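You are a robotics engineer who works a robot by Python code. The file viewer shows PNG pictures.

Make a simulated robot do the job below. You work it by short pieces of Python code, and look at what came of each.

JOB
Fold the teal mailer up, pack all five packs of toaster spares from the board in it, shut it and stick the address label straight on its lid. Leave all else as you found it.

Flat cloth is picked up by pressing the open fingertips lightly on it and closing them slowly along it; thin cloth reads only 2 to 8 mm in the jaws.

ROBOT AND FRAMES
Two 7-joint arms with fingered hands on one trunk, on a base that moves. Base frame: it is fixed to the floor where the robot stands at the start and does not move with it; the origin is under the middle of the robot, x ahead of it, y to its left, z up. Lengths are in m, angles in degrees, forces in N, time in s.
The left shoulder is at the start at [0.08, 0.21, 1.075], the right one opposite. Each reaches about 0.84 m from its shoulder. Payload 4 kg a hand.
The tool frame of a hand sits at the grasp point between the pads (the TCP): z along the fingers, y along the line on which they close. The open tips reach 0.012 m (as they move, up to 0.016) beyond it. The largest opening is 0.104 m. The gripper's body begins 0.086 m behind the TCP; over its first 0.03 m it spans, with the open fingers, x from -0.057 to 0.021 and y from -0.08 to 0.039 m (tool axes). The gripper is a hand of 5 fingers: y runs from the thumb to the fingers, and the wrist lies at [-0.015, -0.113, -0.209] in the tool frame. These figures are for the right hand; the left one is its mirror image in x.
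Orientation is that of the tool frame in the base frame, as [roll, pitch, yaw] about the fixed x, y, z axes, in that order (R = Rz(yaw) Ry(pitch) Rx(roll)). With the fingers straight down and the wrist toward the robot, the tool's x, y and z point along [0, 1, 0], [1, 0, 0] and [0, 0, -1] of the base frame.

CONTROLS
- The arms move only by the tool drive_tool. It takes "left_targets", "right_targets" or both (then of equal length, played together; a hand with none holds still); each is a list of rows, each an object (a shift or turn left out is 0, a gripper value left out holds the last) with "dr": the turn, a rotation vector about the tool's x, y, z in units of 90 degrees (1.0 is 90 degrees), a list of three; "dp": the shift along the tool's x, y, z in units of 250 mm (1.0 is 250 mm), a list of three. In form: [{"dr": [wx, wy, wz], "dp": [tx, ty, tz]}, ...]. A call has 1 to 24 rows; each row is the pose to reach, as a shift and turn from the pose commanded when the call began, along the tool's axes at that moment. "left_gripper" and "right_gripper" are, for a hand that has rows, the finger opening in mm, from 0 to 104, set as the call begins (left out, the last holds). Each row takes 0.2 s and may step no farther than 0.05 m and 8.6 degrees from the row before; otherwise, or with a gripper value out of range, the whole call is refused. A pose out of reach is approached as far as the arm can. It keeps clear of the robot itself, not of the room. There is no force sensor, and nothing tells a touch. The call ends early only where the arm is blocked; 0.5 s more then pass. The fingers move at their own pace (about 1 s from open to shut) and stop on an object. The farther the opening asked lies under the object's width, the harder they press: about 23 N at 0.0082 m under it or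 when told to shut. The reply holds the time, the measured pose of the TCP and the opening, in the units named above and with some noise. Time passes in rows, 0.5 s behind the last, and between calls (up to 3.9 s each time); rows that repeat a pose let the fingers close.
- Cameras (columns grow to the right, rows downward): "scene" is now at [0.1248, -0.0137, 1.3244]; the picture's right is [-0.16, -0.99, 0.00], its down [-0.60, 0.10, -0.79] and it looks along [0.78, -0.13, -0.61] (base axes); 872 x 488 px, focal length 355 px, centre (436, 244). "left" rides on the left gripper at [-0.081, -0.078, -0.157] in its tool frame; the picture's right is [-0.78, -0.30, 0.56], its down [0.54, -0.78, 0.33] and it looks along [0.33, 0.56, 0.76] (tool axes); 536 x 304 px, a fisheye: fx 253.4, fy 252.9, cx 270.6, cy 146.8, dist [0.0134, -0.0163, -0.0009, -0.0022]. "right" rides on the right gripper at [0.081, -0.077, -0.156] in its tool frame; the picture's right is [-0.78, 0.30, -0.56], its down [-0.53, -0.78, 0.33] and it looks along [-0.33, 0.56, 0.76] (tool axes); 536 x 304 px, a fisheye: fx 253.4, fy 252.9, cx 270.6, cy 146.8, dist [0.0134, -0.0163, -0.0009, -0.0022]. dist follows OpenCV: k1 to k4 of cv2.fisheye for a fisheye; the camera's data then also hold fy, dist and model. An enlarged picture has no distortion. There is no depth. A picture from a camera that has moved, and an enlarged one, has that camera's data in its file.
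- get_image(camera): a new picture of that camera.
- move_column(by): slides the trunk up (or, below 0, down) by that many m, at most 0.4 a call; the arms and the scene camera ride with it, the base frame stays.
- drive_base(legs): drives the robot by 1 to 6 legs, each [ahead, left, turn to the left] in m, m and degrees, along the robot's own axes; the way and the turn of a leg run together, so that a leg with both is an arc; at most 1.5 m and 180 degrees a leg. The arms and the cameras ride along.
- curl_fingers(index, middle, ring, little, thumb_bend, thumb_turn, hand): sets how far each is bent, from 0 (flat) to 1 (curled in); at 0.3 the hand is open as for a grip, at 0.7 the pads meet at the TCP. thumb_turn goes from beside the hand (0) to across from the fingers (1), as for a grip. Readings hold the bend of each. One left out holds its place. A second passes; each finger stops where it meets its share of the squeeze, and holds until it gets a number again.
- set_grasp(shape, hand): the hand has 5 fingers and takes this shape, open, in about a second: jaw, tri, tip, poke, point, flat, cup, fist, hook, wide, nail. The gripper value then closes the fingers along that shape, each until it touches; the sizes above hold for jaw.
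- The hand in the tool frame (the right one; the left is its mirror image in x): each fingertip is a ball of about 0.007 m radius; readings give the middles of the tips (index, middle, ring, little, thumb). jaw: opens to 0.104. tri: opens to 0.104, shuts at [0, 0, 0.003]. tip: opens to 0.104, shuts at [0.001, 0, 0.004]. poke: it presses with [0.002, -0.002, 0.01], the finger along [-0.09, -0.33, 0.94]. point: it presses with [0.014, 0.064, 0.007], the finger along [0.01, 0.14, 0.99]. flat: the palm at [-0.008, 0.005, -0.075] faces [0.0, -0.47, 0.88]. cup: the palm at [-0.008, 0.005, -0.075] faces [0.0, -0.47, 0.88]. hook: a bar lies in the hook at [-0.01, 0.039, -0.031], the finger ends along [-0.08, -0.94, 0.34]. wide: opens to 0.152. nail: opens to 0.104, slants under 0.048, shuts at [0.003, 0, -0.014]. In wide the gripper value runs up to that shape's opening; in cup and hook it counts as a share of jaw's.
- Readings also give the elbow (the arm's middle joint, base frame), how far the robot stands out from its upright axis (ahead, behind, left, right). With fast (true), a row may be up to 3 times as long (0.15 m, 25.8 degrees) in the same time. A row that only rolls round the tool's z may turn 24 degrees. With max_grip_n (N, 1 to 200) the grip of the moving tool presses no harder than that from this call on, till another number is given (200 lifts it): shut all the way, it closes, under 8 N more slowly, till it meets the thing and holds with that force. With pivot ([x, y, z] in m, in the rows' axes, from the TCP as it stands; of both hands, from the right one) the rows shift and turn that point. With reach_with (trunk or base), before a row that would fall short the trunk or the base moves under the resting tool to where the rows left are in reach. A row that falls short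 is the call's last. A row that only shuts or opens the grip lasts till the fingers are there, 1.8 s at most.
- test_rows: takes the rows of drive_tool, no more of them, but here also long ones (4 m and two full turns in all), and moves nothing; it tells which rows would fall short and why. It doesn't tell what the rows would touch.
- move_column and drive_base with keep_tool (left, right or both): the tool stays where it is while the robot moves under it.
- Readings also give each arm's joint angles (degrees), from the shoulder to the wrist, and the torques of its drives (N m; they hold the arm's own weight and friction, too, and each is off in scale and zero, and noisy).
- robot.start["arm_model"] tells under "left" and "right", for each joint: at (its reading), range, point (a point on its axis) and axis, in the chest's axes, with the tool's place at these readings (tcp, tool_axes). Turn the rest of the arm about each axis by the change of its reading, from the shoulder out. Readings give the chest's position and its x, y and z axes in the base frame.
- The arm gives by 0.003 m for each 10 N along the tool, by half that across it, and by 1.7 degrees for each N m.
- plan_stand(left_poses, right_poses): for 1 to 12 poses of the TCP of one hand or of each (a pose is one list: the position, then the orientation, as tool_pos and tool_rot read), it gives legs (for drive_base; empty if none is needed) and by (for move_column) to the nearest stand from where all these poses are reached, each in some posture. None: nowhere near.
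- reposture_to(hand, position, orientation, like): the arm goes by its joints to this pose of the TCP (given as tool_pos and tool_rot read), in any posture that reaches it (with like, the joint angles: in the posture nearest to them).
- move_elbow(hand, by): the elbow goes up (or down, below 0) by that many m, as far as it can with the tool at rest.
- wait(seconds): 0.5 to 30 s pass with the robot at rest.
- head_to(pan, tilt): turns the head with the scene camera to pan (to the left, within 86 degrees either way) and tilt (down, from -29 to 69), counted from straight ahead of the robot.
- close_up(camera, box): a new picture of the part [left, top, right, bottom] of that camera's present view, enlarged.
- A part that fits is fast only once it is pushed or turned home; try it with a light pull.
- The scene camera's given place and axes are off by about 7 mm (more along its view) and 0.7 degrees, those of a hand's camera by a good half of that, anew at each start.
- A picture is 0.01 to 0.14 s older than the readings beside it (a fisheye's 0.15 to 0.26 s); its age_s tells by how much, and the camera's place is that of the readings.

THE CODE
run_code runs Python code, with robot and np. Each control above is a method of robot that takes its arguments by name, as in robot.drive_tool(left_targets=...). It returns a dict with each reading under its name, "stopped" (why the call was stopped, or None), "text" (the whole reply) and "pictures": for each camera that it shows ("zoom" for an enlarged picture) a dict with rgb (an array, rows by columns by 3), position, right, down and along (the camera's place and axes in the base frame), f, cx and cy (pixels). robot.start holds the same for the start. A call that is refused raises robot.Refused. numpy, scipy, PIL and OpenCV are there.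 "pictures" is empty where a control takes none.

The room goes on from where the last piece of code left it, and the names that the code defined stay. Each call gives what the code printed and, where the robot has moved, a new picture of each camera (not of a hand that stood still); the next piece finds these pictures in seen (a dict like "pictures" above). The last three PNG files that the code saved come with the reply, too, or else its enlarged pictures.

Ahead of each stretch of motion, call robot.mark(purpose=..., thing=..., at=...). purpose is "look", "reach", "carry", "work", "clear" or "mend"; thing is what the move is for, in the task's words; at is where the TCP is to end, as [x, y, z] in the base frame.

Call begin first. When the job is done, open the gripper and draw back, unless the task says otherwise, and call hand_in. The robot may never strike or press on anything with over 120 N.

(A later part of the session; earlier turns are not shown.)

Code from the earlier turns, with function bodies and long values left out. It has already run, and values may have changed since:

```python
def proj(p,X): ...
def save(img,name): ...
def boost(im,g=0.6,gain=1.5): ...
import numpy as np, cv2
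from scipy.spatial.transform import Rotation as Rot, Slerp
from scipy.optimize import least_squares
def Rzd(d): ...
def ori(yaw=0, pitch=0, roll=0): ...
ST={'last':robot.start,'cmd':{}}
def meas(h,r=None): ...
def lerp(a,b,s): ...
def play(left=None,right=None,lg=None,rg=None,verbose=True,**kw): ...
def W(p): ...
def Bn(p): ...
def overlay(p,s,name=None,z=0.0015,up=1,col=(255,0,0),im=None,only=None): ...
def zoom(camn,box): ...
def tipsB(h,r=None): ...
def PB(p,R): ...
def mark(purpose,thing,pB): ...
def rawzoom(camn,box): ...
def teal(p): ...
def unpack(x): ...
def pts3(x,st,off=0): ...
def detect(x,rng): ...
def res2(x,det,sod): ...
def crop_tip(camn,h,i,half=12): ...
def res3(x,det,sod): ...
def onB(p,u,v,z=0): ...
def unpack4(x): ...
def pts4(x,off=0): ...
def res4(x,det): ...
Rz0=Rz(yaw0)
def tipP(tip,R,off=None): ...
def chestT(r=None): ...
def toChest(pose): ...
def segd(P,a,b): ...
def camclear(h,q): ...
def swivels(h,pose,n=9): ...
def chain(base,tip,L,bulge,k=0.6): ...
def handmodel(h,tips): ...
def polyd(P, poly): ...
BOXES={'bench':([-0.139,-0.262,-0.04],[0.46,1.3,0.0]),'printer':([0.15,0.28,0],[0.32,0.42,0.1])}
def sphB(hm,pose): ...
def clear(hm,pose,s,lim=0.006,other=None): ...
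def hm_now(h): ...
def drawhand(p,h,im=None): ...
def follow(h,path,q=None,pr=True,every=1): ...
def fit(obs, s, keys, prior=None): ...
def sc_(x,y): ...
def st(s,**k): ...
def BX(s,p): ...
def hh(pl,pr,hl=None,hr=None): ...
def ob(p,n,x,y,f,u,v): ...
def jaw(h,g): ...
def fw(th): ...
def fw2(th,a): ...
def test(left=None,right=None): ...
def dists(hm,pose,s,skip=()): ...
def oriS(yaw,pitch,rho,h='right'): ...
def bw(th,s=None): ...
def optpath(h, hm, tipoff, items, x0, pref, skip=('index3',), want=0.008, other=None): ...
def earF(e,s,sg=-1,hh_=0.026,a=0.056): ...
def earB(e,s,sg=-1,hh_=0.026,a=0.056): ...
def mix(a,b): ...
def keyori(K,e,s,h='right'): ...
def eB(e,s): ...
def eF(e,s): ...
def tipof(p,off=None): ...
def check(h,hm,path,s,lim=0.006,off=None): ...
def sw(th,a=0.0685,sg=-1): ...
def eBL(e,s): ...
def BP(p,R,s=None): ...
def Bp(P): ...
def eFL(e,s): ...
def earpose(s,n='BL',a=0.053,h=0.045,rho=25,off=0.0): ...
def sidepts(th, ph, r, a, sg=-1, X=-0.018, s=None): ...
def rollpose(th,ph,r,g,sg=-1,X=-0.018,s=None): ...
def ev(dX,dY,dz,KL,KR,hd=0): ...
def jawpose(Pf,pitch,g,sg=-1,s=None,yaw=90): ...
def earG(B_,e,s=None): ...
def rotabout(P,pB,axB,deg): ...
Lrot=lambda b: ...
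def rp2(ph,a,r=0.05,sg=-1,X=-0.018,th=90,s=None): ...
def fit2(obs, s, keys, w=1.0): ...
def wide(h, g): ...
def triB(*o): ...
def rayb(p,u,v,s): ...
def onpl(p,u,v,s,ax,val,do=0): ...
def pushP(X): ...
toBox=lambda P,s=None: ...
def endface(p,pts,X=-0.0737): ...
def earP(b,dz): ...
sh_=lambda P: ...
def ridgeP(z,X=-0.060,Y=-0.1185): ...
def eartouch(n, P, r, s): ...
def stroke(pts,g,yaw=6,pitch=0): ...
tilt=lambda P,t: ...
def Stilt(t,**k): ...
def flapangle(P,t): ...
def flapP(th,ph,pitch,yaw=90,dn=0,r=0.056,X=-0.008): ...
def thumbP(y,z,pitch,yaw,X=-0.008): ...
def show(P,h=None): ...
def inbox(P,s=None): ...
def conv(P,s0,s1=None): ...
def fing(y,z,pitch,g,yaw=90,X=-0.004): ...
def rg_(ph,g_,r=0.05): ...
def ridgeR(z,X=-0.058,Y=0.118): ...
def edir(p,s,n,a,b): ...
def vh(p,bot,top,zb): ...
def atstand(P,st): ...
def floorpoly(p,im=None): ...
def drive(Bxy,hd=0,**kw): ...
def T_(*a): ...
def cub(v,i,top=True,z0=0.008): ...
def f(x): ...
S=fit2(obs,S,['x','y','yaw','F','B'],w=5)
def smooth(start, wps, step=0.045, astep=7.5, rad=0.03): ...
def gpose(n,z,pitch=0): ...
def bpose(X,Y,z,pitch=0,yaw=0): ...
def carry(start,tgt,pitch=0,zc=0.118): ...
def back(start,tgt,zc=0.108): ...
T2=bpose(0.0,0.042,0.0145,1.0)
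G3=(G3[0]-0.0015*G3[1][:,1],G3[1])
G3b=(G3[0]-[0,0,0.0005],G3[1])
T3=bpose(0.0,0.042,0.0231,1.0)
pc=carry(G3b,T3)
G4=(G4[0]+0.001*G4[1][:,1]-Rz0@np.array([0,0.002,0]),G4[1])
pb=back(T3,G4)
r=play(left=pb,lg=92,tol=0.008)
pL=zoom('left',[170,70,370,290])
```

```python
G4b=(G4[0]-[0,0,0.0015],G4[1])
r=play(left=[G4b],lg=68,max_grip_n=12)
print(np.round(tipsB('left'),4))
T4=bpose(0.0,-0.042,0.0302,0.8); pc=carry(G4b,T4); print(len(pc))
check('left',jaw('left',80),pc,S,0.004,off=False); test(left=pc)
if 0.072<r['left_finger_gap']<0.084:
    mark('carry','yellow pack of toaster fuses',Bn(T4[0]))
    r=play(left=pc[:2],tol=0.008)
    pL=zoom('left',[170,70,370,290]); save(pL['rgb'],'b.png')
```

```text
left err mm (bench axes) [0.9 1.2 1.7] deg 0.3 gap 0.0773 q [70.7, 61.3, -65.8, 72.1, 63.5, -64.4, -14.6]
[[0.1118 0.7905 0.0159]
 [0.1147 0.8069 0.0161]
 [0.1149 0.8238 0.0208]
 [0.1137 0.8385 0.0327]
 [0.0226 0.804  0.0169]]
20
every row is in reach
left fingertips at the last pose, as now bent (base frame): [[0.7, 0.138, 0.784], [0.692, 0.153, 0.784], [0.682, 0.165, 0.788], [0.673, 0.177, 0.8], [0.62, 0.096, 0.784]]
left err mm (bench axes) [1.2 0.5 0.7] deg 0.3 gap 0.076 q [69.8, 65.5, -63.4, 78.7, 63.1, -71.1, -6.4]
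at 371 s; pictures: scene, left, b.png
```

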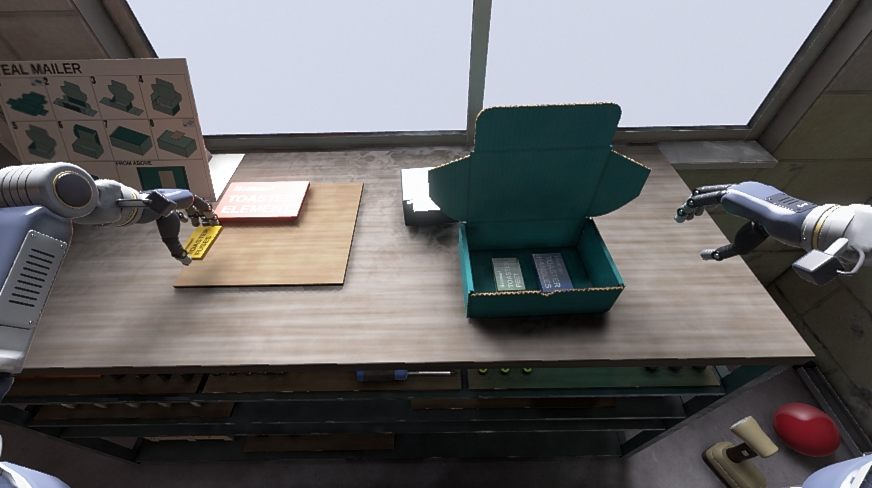

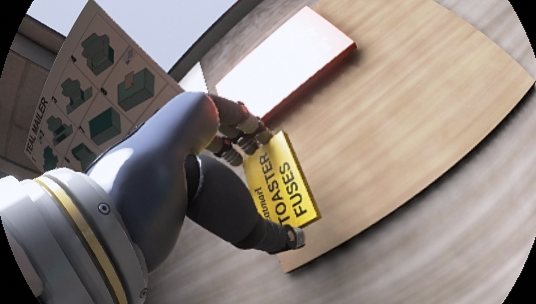

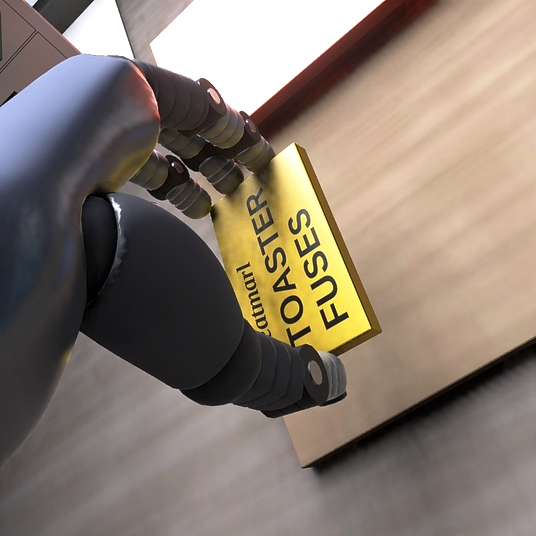

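```python
r=play(left=pc[2:],tol=0.008)
print([np.round(toBox(t),4) for t in tipsB('left')])
pL=zoom('left',[170,70,370,290]); save(boost(pL['rgb']),'b.png')
```

```text
left err mm (bench axes) [ 0.3 -0.1  1.5] deg 0.4 gap 0.0757 q [-27.4, 73.3, -73.9, 52.9, 29.4, -85.4, 80.4]
[array([ 0.0443, -0.0482,  0.0285]), array([ 0.0439, -0.0296,  0.0283]), array([ 0.04  , -0.0157,  0.0318]), array([0.039 , 0.0007, 0.0436]), array([-0.0457, -0.0414,  0.0279])]
at 375 s; pictures: scene, left, b.png
```

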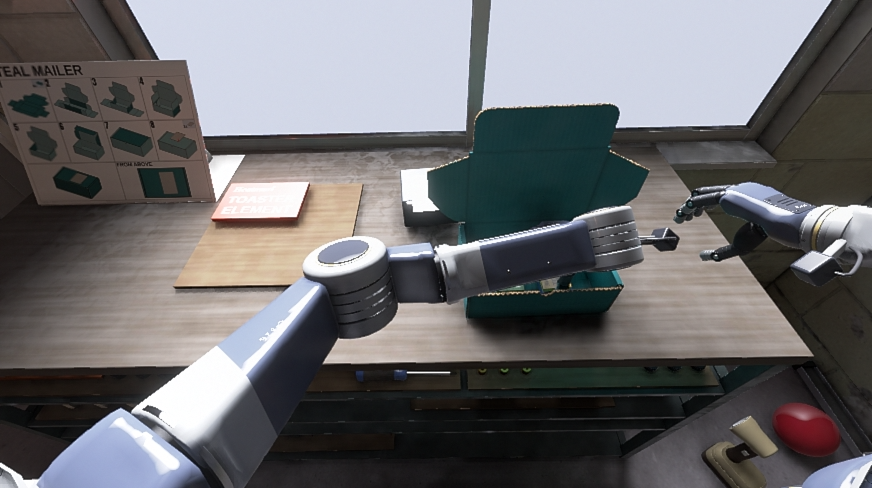

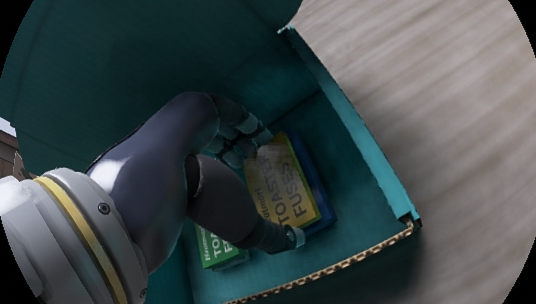

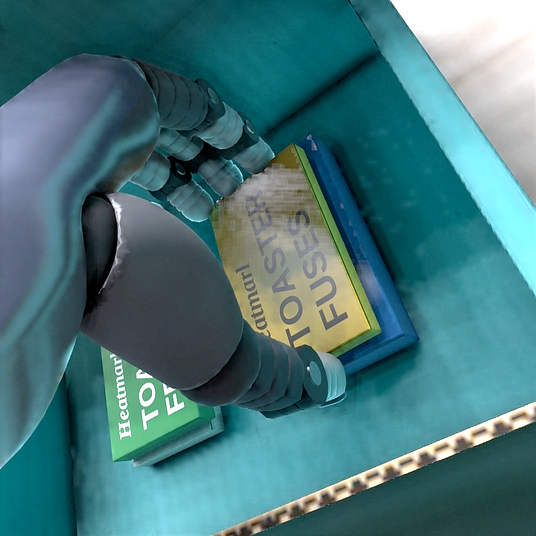

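```python
del BOXES['red']
G5=gpose('red',0.022,0); pb=back(T4,(G5[0]+[0,0,0.025],G5[1]))
test(left=pb)
mark('clear','yellow pack of toaster fuses',Bn(pb[3][0]))
r=play(left=[T4],lg=88,verbose=False)
mark('reach','red pack with the toaster element',Bn(G5[0]))
r=play(left=pb[:7],tol=0.008,verbose=False); print(np.round(Bn(pb[6][0]),3))
r=play(left=pb[7:],lg=136,tol=0.008)
print(np.round(tipsB('left'),4)); print(np.round(r['left_fingertips'],4))
pL=zoom('left',[150,40,400,300]); save(pL['rgb'],'b.png')
pA=zoom('scene',[440,205,640,325]); save(overlay(pA,S,im=boost(pA['rgb']),only=['F','B','L','R']),'a.png')
```

```text
every row is in reach
left fingertips at the last pose, as now bent (base frame): [[0.601, 0.771, 0.802], [0.592, 0.786, 0.802], [0.581, 0.797, 0.806], [0.573, 0.811, 0.817], [0.519, 0.733, 0.803]]
[0.009 0.336 0.112]
left err mm (bench axes) [ 1.3 -0.   1.5] deg 0.5 gap 0.1355 q [34.1, 76.4, -59.1, 31.4, 61.7, -56.8, -8.8]
[[0.3131 0.7232 0.0548]
 [0.3143 0.7405 0.0542]
 [0.3137 0.7566 0.0581]
 [0.3118 0.773  0.0799]
 [0.1621 0.7303 0.0568]]
[[-0.0058  0.0749 -0.0067]
 [ 0.0115  0.076  -0.006 ]
 [ 0.0276  0.0754 -0.0098]
 [ 0.0441  0.0733 -0.0315]
 [ 0.0009 -0.0761 -0.0079]]
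at 381 s; pictures: scene, left, b.png, a.png
```

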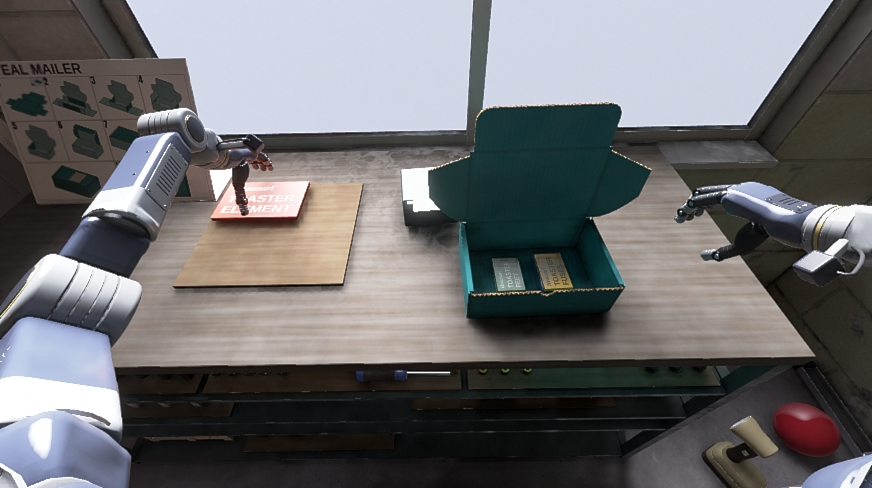

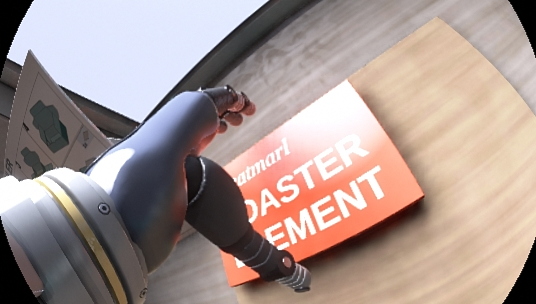

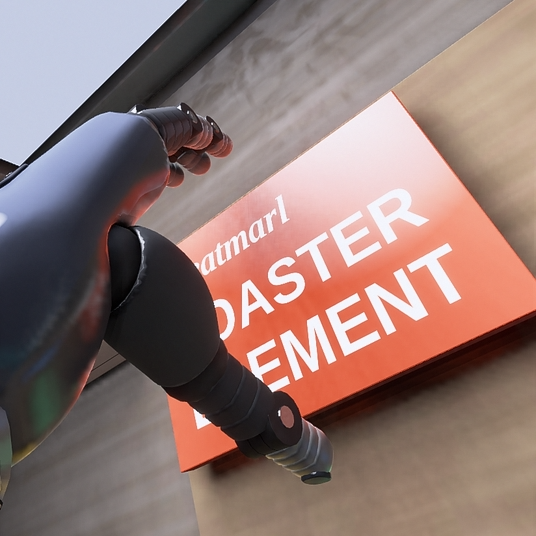

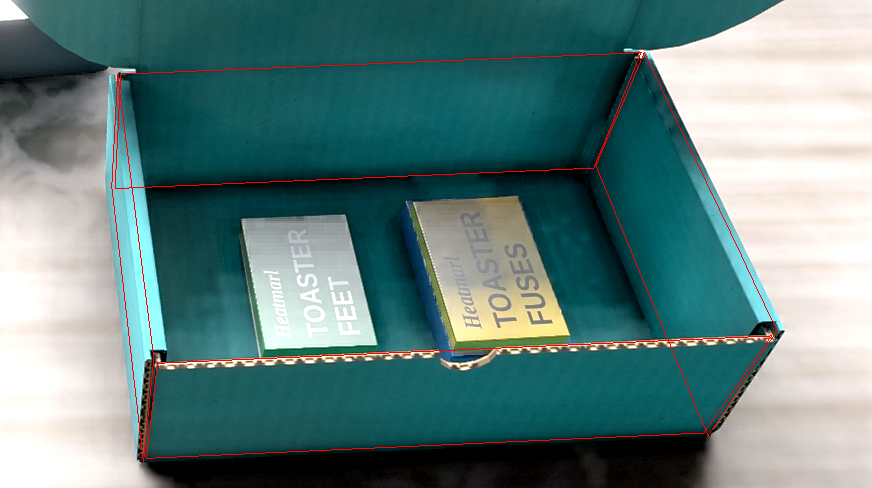

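```python
G5=gpose('red',0.0198,1.0); G5=(G5[0]+Rz0@np.array([-0.0005,-0.002,0]),G5[1])
r=play(left=[lerp(ST['cmd']['left'],G5,0.7),G5],tol=0.008)
print(np.round(tipsB('left'),4))
r=play(left=[G5],lg=108,max_grip_n=14)
print(np.round(tipsB('left'),4)); print(np.round(r['left_fingertips'],4))
pL=zoom('left',[150,40,400,300]); save(pL['rgb'],'b.png')
pA=zoom('scene',[200,120,320,230]); save(pA['rgb'],'a.png')
```

```text
left err mm (bench axes) [2.2 1.2 0.7] deg 0.3 gap 0.1355 q [34.3, 73.2, -59.1, 31.8, 60.6, -53.2, -9.2]
[[0.3134 0.7224 0.0282]
 [0.3146 0.7397 0.0276]
 [0.314  0.7558 0.0315]
 [0.3116 0.7723 0.0532]
 [0.1625 0.7296 0.0274]]
left err mm (bench axes) [1.6 0.9 1.3] deg 0.3 gap 0.1139 q [34.4, 73.1, -59.1, 32.0, 60.5, -53.1, -9.1]
[[0.3027 0.7216 0.0226]
 [0.3026 0.7387 0.0204]
 [0.3011 0.7555 0.0231]
 [0.2938 0.7709 0.0412]
 [0.1725 0.7279 0.0201]]
[[-0.0065  0.0647 -0.0005]
 [ 0.0106  0.0646  0.0018]
 [ 0.0274  0.0631 -0.0009]
 [ 0.0429  0.056  -0.019 ]
 [-0.0006 -0.0655  0.    ]]
at 383 s; pictures: scene, left, b.png, a.png
```

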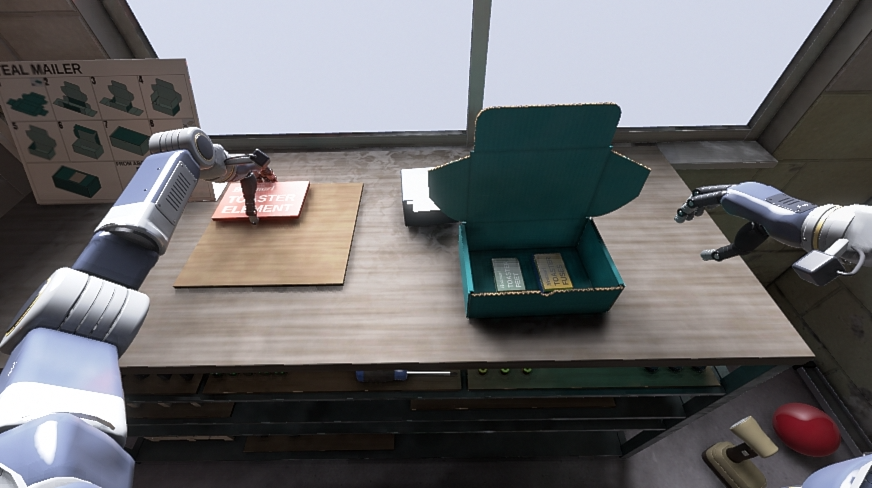

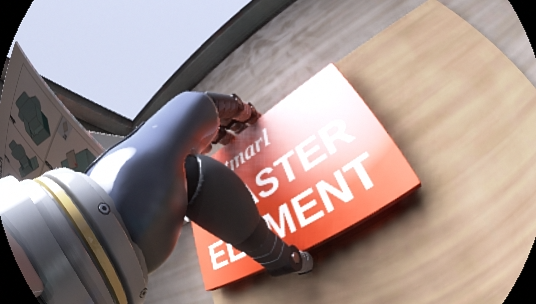

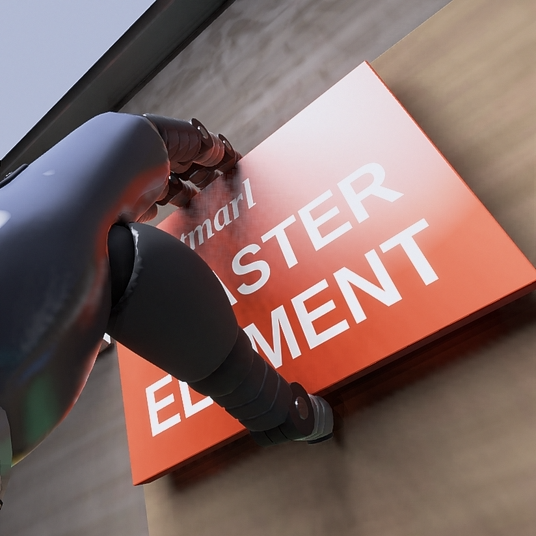

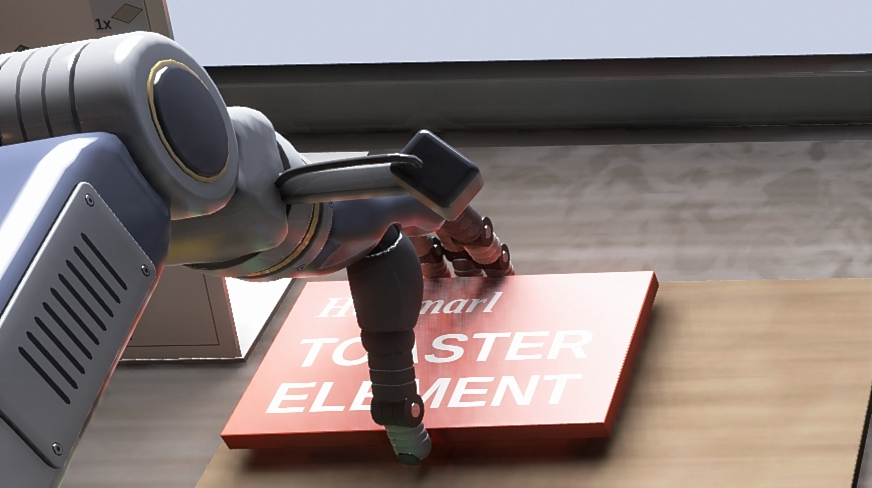

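```python
mark('carry','red pack with the toaster element',BX(S,[0,0,0.04]))
U=(G5[0]+Rz0@np.array([-0.008,0,0.05]),G5[1])
r=play(left=[(G5[0]+[0,0,0.008],G5[1]),(G5[0]+[0,0,0.027],G5[1]),U],tol=0.008)
print(np.round(r['left_fingertips'],4))
pL=zoom('left',[150,40,400,300]); save(pL['rgb'],'b.png')
pA=zoom('scene',[190,110,320,230]); save(pA['rgb'],'a.png')
```

```text
left err mm (bench axes) [ 1.4  1.2 -1. ] deg 0.4 gap 0.1131 q [37.0, 76.0, -58.2, 38.3, 59.3, -59.6, -5.5]
[[-0.0067  0.0643 -0.0004]
 [ 0.0105  0.0634  0.0018]
 [ 0.0268  0.0631 -0.0023]
 [ 0.0429  0.056  -0.019 ]
 [ 0.0012 -0.0656 -0.0018]]
at 384 s; pictures: scene, left, b.png, a.png
```

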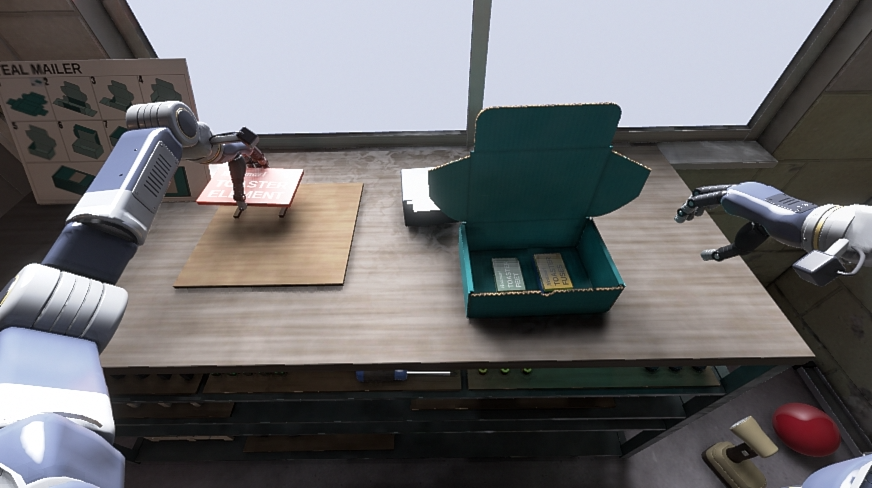

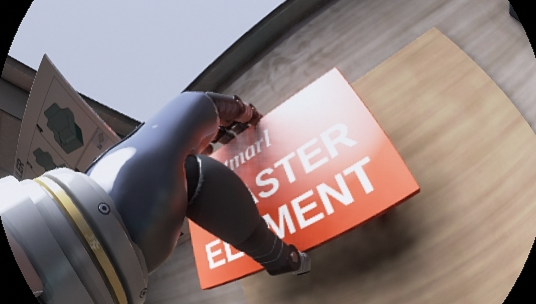

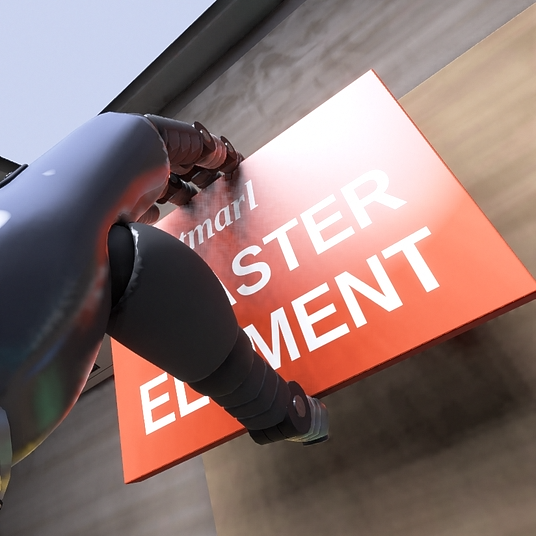

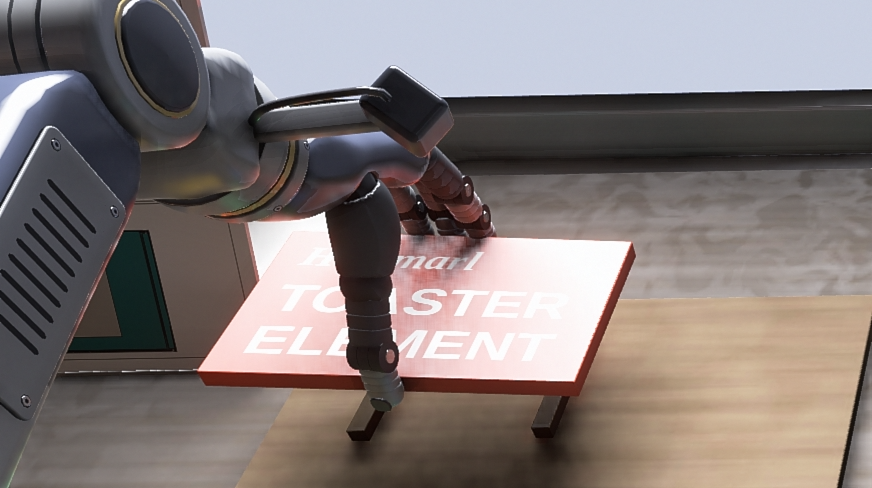

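```python
def fitred(ob_):
    Ph,Rh=meas('left'); Lr,Wr,Hr=0.1192,0.1838,0.0087
    def cor(x,i):
        sx,sy=[(-1,1),(-1,-1),(1,-1),(1,1)][i]
        return Ph+Rh@(x[:3]+Rot.from_rotvec(np.radians(x[3:6])).as_matrix()@np.array([sy*Wr/2,sx*Lr/2,-Hr/2]))
    def f(x):
        r=[]
        for p,i,u,v in ob_:
            P=cor(x,i); sc=1000*((P-p['position'])@p['along'])/p['f']; r+=list((proj(p,P[None])[0]-[u,v])*sc)
        return np.array(r)
    o=least_squares(f,np.zeros(6),x_scale=[.001]*3+[1]*3); print(np.round(o.x,4),np.round(o.fun,1)); return o.x
xr=fitred([(pL,2,373,70),(pL,0,125,484),(pA,0,197,371),(pA,1,576,382),(pA,2,632,242),(pA,3,292,231)])
```

```text
[ 0.0009 -0.0006 -0.0002  1.5694  3.5108 -0.3634] [-0.2  1.1 -0.4  0.5  0.5  0.3 -0.  -0.1  0.1 -0.7  0.7 -0.5]
at 384 s; pictures: none, as the robot has not moved
```

```python
def rpose(X,z,pitch=-7,roll=4,Y=-0.001): return PB(*BP(np.array([X,Y,z]),ori(0.3,pitch,-roll)))
Tt=rpose(-0.003,0.098)
Rp=Bp(Tt)[1]@Rot.from_rotvec(np.radians(xr[3:])).as_matrix(); print(np.round(Rzd(-S['yaw'])@Rp,3))
pc=smooth(ST['cmd']['left'],[PB(np.array([0.05,0.62,0.115]),ori(0,0)),PB(np.array([-0.008,0.47,0.12]),ori(1,-2,-2)),PB(*BP(np.array([-0.022,0.09,0.12]),ori(0,-5,-4))),rpose(-0.006,0.116),Tt],step=0.04)
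print(len(pc)); follow('left',pc,every=4); test(left=pc)
```

```text
[[-0.003  0.989 -0.149]
 [ 1.     0.002 -0.009]
 [-0.008 -0.149 -0.989]]
19
0 [ 41.  74. -59.  48.  58. -62.  -1.] e0 cam0.116 elbow [-0.2   0.75  0.22]
4 [ 59.  72. -71.  93.  55. -76.  27.] e0 cam0.116 elbow [-0.28  0.8   0.21]
8 [ 50.  86. -83. 112.  58. -80.  64.] e0 cam0.116 elbow [-0.23  0.79  0.29]
12 [ 19.  94. -88. 101.  62. -84.  86.] e0 cam0.116 elbow [-0.13  0.66  0.33]
16 [-11.  94. -90.  69.  64. -84.  85.] e0 cam0.116 elbow [-0.11  0.51  0.33]
18 [-14.  91. -91.  64.  62. -82.  84.] e0 cam0.116 elbow [-0.11  0.49  0.32]
every row is in reach
left fingertips at the last pose, as now bent (base frame): [[0.695, 0.181, 0.848], [0.685, 0.195, 0.845], [0.677, 0.21, 0.848], [0.664, 0.222, 0.865], [0.579, 0.123, 0.866]]
at 384 s; pictures: scene
```

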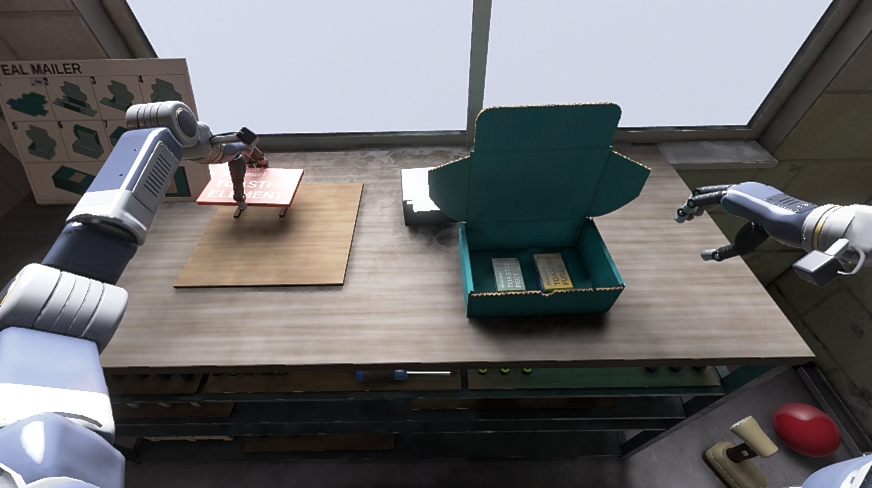

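```python
Tt=rpose(-0.003,0.094,-5.5)
pc=smooth(ST['cmd']['left'],[PB(np.array([0.05,0.62,0.115]),ori(0,0)),PB(np.array([-0.008,0.47,0.12]),ori(1,-2,-2)),PB(*BP(np.array([-0.022,0.09,0.12]),ori(0,-4,-4))),rpose(-0.006,0.116,-5.5),Tt],step=0.04)
r=play(left=pc,tol=0.008)
print([np.round(toBox(t),4) for t in tipsB('left')])
pL=zoom('left',[140,0,480,304]); save(overlay(pL,S,im=boost(pL['rgb']),only=['F','B','R1']),'b.png')
pR=zoom('right',[0,0,200,170]); save(boost(pR['rgb']),'c.png')
```

```text
left err mm (bench axes) [-0.5 -0.3 -1.6] deg 0.3 gap 0.1138 q [-17.0, 76.7, -68.5, 65.5, 38.1, -92.8, 76.3]
[array([ 0.0599, -0.007 ,  0.0866]), array([0.0594, 0.0088, 0.0839]), array([0.0594, 0.0254, 0.0869]), array([0.0539, 0.0426, 0.1031]), array([-0.0677,  0.0006,  0.1008])]
at 389 s; pictures: scene, left, b.png, c.png
```

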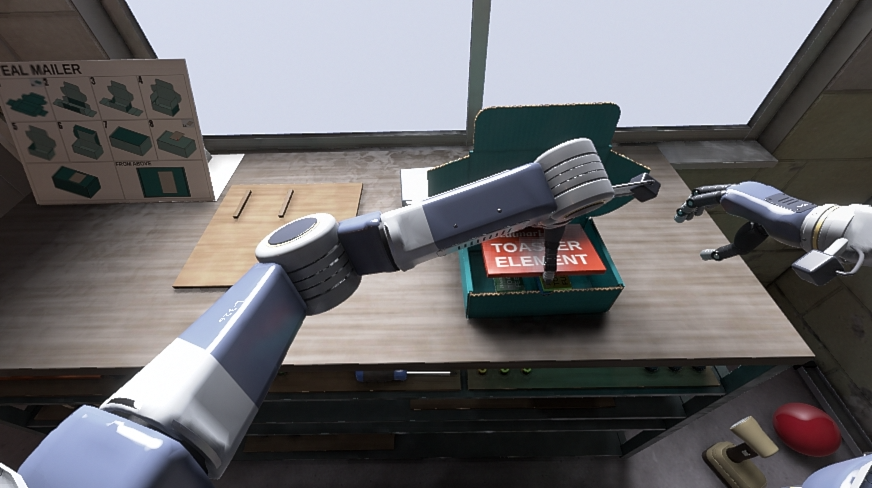

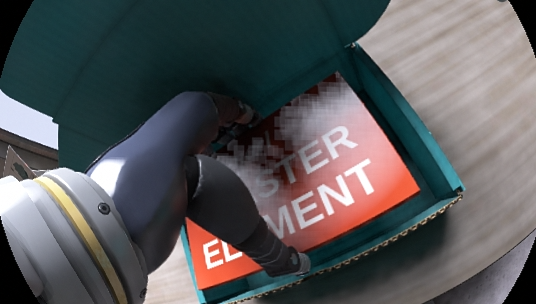

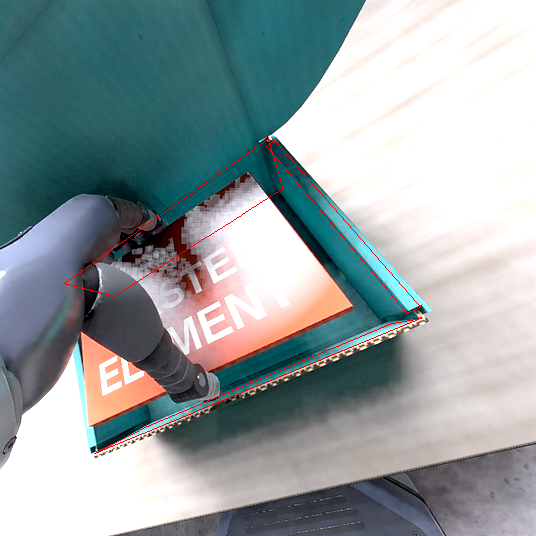

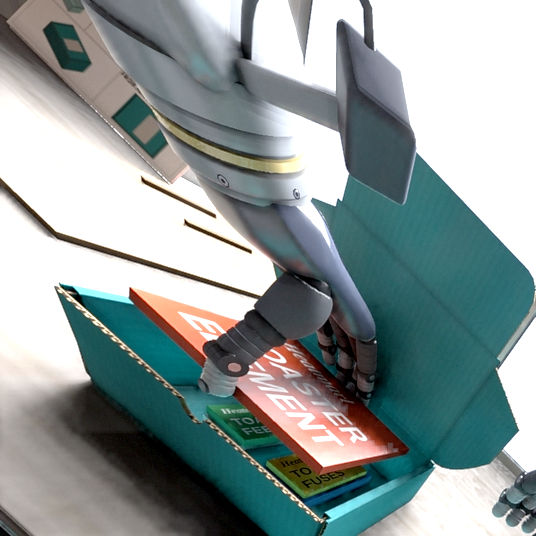

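```python
T5=rpose(-0.0007,0.0345,-5.5)
r=play(left=[rpose(-0.001,0.082,-5.5),rpose(-0.0007,0.064,-5.5),rpose(-0.0007,0.047,-5.5),rpose(-0.0007,0.038,-5.5),T5],tol=0.007)
print([np.round(toBox(t),4) for t in tipsB('left')])
pL=zoom('left',[140,0,480,304]); save(overlay(pL,S,im=boost(pL['rgb']),only=['F','B','R1']),'b.png')
pR=zoom('right',[0,0,200,170]); save(boost(pR['rgb']),'c.png')
```

```text
left err mm (bench axes) [ 0.7 -0.4  1.3] deg 0.6 gap 0.1138 q [-16.3, 71.3, -72.2, 64.2, 34.8, -86.3, 78.3]
[array([ 0.0634, -0.0073,  0.0306]), array([0.063 , 0.0085, 0.0278]), array([0.0631, 0.025 , 0.0307]), array([0.0575, 0.0423, 0.0468]), array([-0.0643,  0.0007,  0.0436])]
at 390 s; pictures: scene, left, b.png, c.png
```

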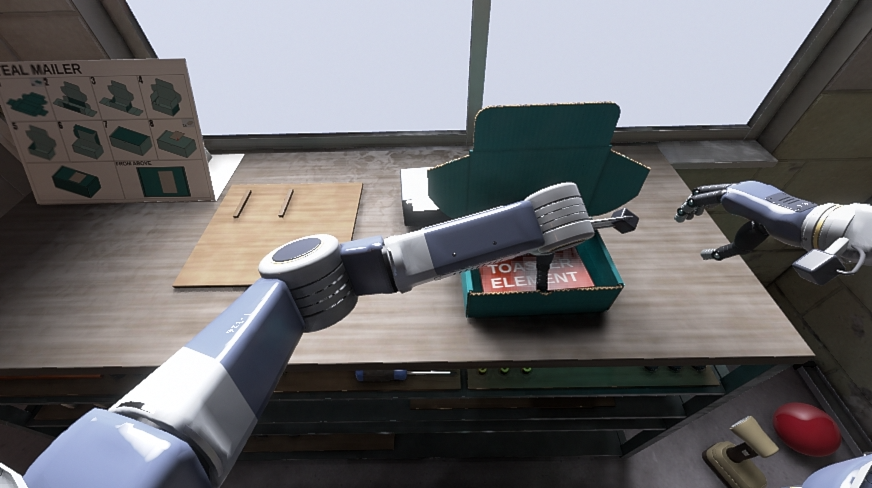

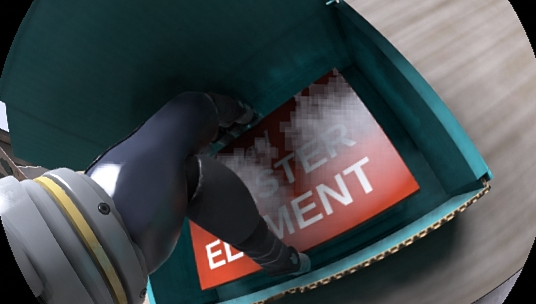

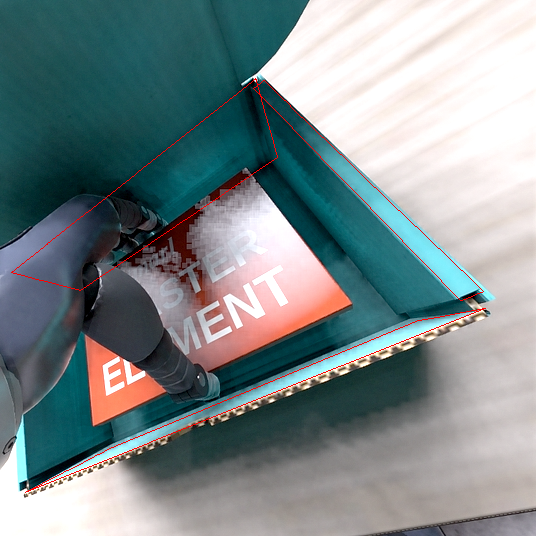

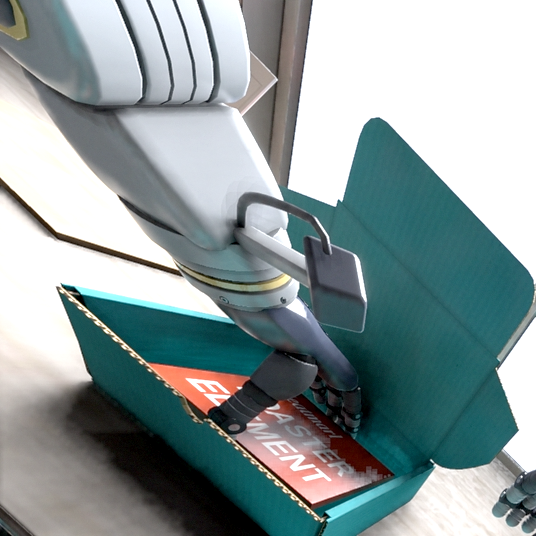

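```python
T6=rpose(-0.002,0.0305,-1.0)
r=play(left=[T6],tol=0.007)
mark('clear','red pack with the toaster element',Bn(rpose(-0.004,0.11,-4)[0]))
r=play(left=[T6],lg=121,tol=0.007)
print([np.round(toBox(t),4) for t in tipsB('left')])
r=play(left=[rpose(-0.002,0.040,-2),rpose(-0.002,0.058,-4)],tol=0.007)
pL=zoom('left',[140,0,480,304]); save(overlay(pL,S,im=boost(pL['rgb']),only=['F','B','R1']),'b.png')
pR=zoom('right',[0,0,200,170]); save(boost(pR['rgb']),'c.png')
```

```text
left err mm (bench axes) [ 2.6 -0.3  1.7] deg 0.5 gap 0.1127 q [-16.1, 70.3, -74.5, 66.9, 30.2, -86.2, 82.0]
left err mm (bench axes) [ 2.8  1.5 -1.9] deg 0.4 gap 0.124 q [-16.1, 70.1, -74.6, 66.7, 30.3, -86.2, 81.9]
[array([ 0.0688, -0.005 ,  0.0306]), array([0.066 , 0.0124, 0.0269]), array([0.068 , 0.0289, 0.0295]), array([0.0599, 0.045 , 0.045 ]), array([-0.067 ,  0.0015,  0.0331])]
left err mm (bench axes) [ 2.1  1.7 -3.6] deg 0.4 gap 0.1203 q [-16.2, 73.5, -72.1, 65.6, 35.5, -88.7, 78.9]
at 393 s; pictures: scene, left, b.png, c.png
```

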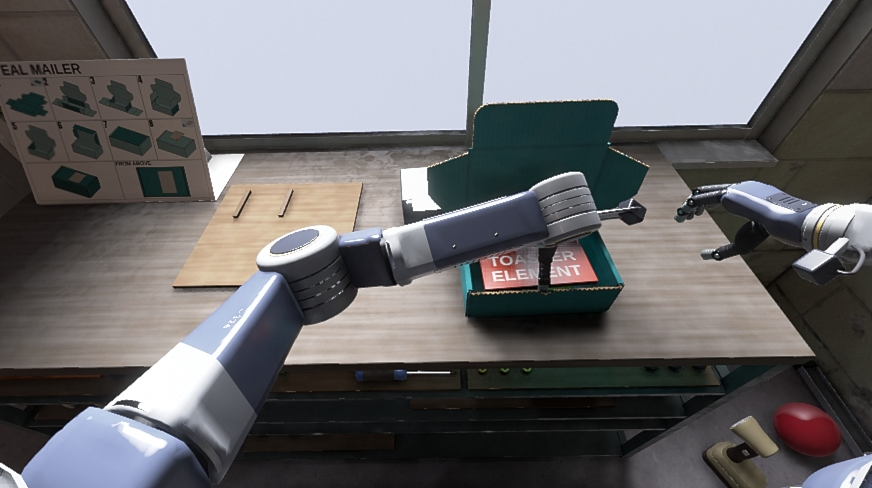

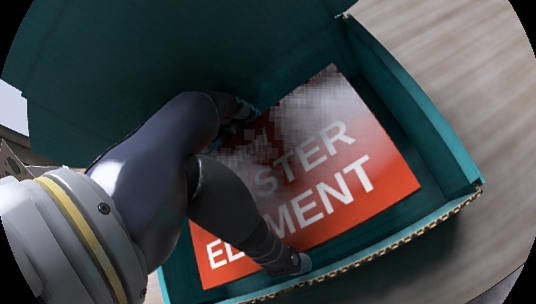

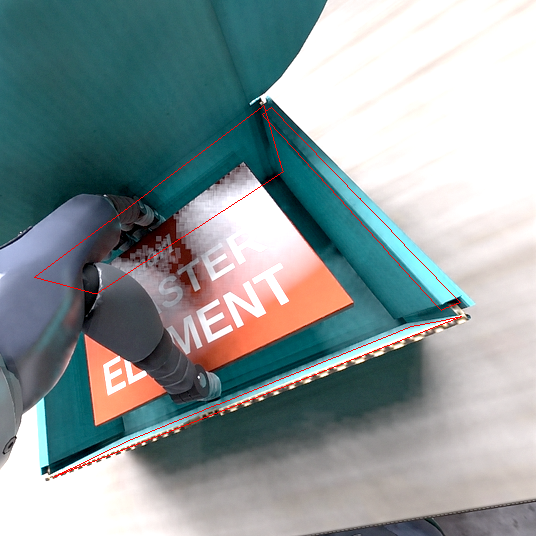

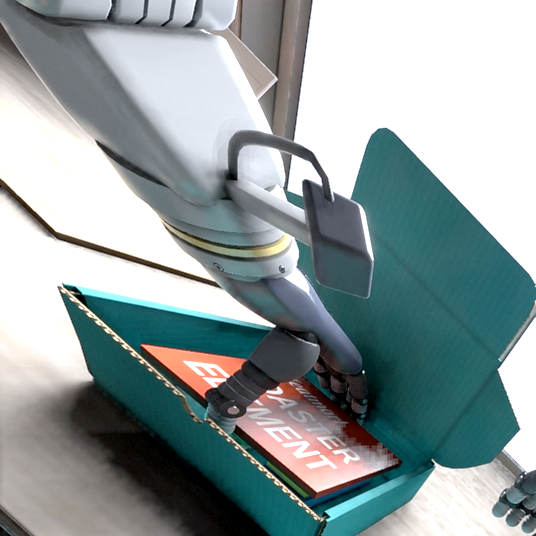

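```python
mark('mend','red pack with the toaster element',Bn(T6[0]))
T6=rpose(-0.0035,0.032,-3.0)
r=play(left=[rpose(-0.0035,0.041,-3.5),T6],tol=0.008)
r=play(left=[T6],lg=127,tol=0.008)
print([np.round(toBox(t),4) for t in tipsB('left')])
mark('clear','red pack with the toaster element',Bn(rpose(-0.004,0.11,-4)[0]))
r=play(left=[rpose(-0.003,0.040,-4),rpose(-0.003,0.058,-6)],tol=0.008)
print([np.round(toBox(t),4) for t in tipsB('left')])
pL=zoom('left',[140,0,480,304]); save(overlay(pL,S,im=boost(pL['rgb']),only=['F','B','R1']),'b.png')
pR=zoom('right',[0,0,200,170]); save(boost(pR['rgb']),'c.png')
```

```text
left err mm (bench axes) [ 1.4  1.  -0.1] deg 0.4 gap 0.1212 q [-16.2, 70.7, -73.5, 65.7, 32.8, -86.6, 80.4]
left err mm (bench axes) [ 2.4 -0.2 -2.6] deg 0.5 gap 0.1291 q [-16.2, 70.5, -73.7, 65.8, 32.7, -86.6, 80.6]
[array([ 0.0691, -0.0069,  0.0303]), array([0.0655, 0.0098, 0.0283]), array([0.0701, 0.0275, 0.0306]), array([0.0681, 0.0448, 0.0503]), array([-0.0671, -0.0018,  0.0358])]
left err mm (bench axes) [ 3.6  0.2 -2.4] deg 0.5 gap 0.1283 q [-16.3, 74.1, -71.7, 64.3, 37.8, -88.6, 77.5]
[array([ 0.0694, -0.0071,  0.0526]), array([0.0681, 0.0103, 0.0496]), array([0.0721, 0.0272, 0.053 ]), array([0.071 , 0.0426, 0.0718]), array([-0.067 , -0.0012,  0.0669])]
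at 395 s; pictures: scene, left, b.png, c.png
```

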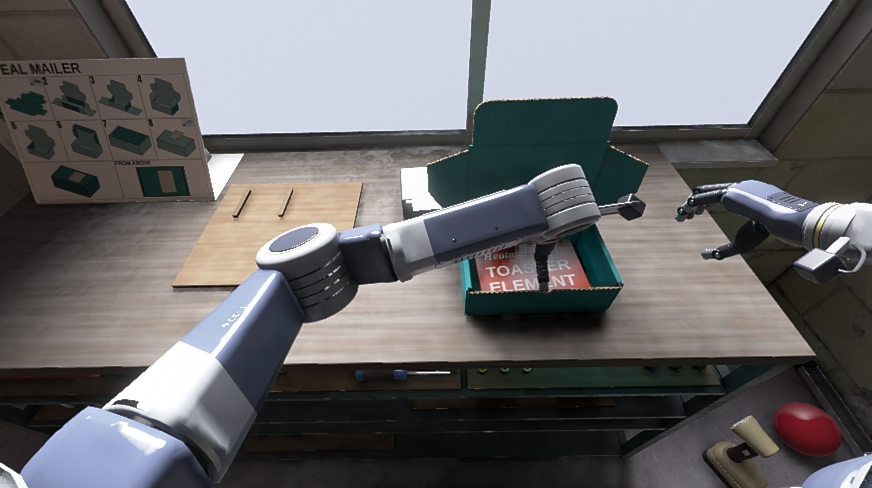

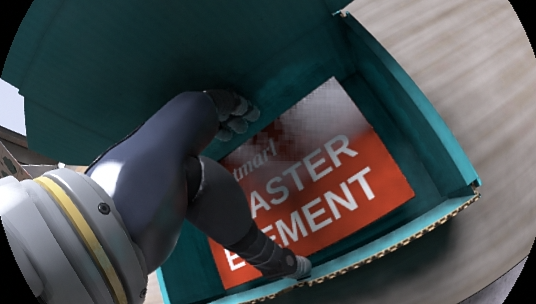

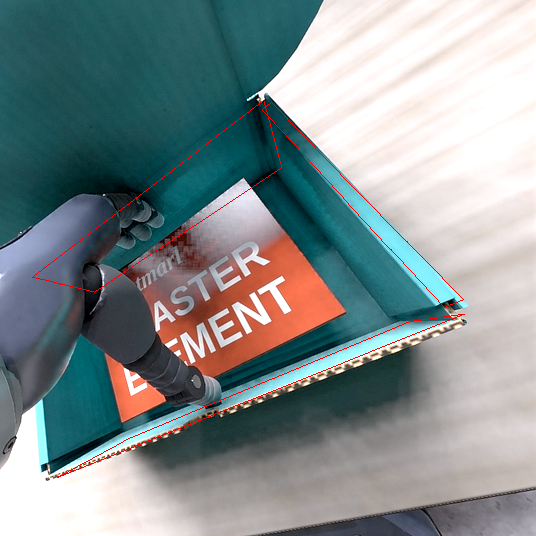

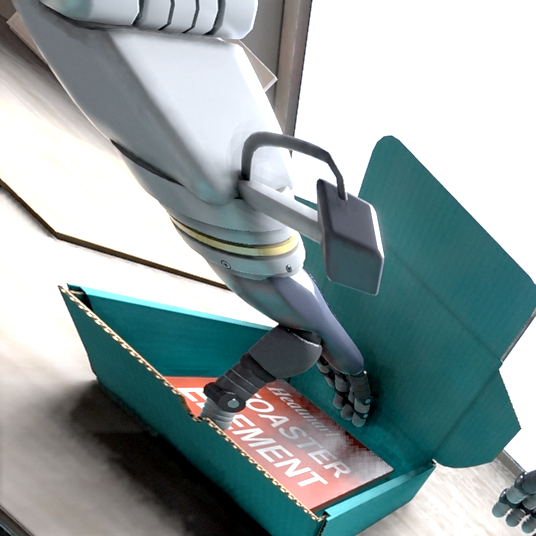

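```python
Up=bpose(-0.035,0.05,0.235,15)
pu=[rpose(-0.003,0.075,-6)]+smooth(rpose(-0.003,0.075,-6),[rpose(-0.006,0.125,-4,2),Up])
follow('left',pu,every=2)
r=play(left=pu,lg=50,tol=0.01,max_grip_n=200)
pBx=zoom('scene',[440,205,640,325]); save(boost(pBx['rgb']),'a.png')
pR=zoom('right',[0,0,310,220]); save(boost(pR['rgb']),'c.png')
```

```text
0 [-15.  78. -75.  65.  43. -89.  79.] e0 cam0.116 elbow [-0.12  0.49  0.24]
2 [-15.  93. -86.  69.  56. -90.  85.] e0 cam0.116 elbow [-0.11  0.49  0.32]
4 [-10. 104. -89.  83.  57. -96.  92.] e0 cam0.116 elbow [-0.12  0.51  0.38]
6 [ -9. 107. -88.  88.  55. -99.  94.] e0 cam0.116 elbow [-0.12  0.52  0.4 ]
left err mm (bench axes) [ 2.2  0.3 -1.4] deg 0.5 gap 0.0488 q [-12.4, 91.0, -70.4, 87.9, 34.4, -111.7, 81.1]
at 397 s; pictures: scene, left, a.png, c.png
```

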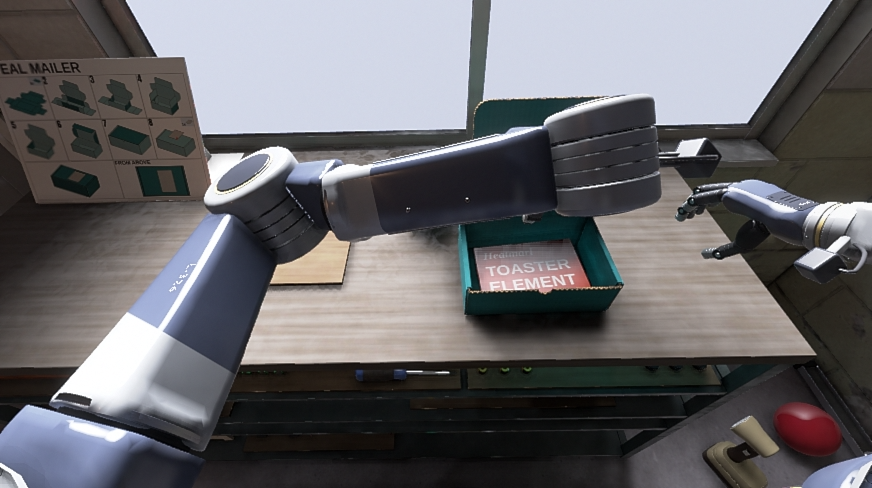

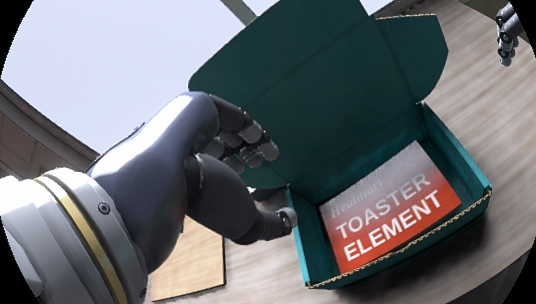

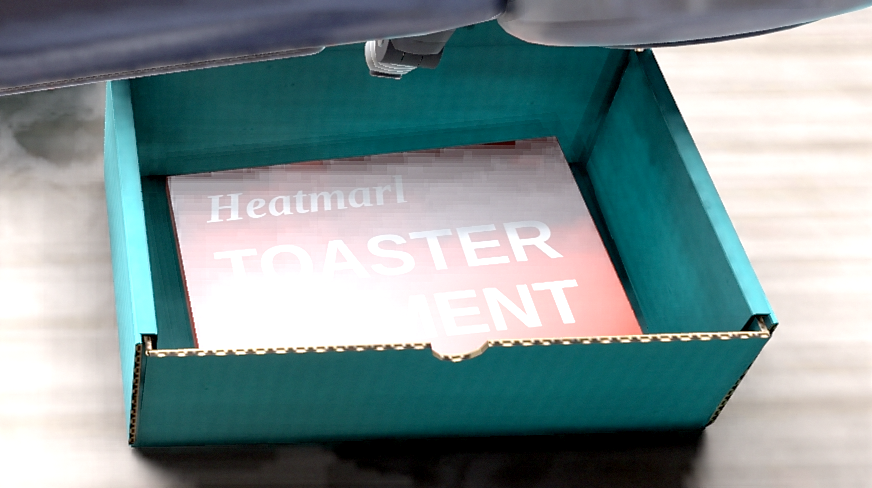

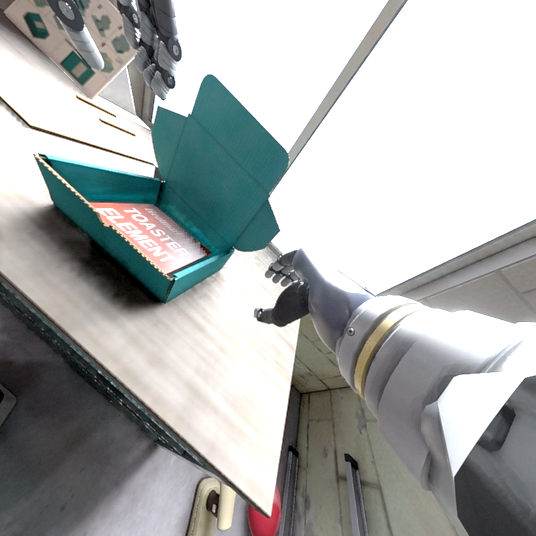

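```python
pL=zoom('left',[270,70,510,304]); save(cv2.convertScaleAbs(pL['rgb'],alpha=1.6),'b.png')
pL3=zoom('left',[290,0,470,130]); save(cv2.convertScaleAbs(pL3['rgb'],alpha=1.6),'d.png')
pR=zoom('right',[90,0,310,130]); save(cv2.convertScaleAbs(pR['rgb'],alpha=1.6),'c.png')
```

```text
at 397 s; pictures: b.png, d.png, c.png
```

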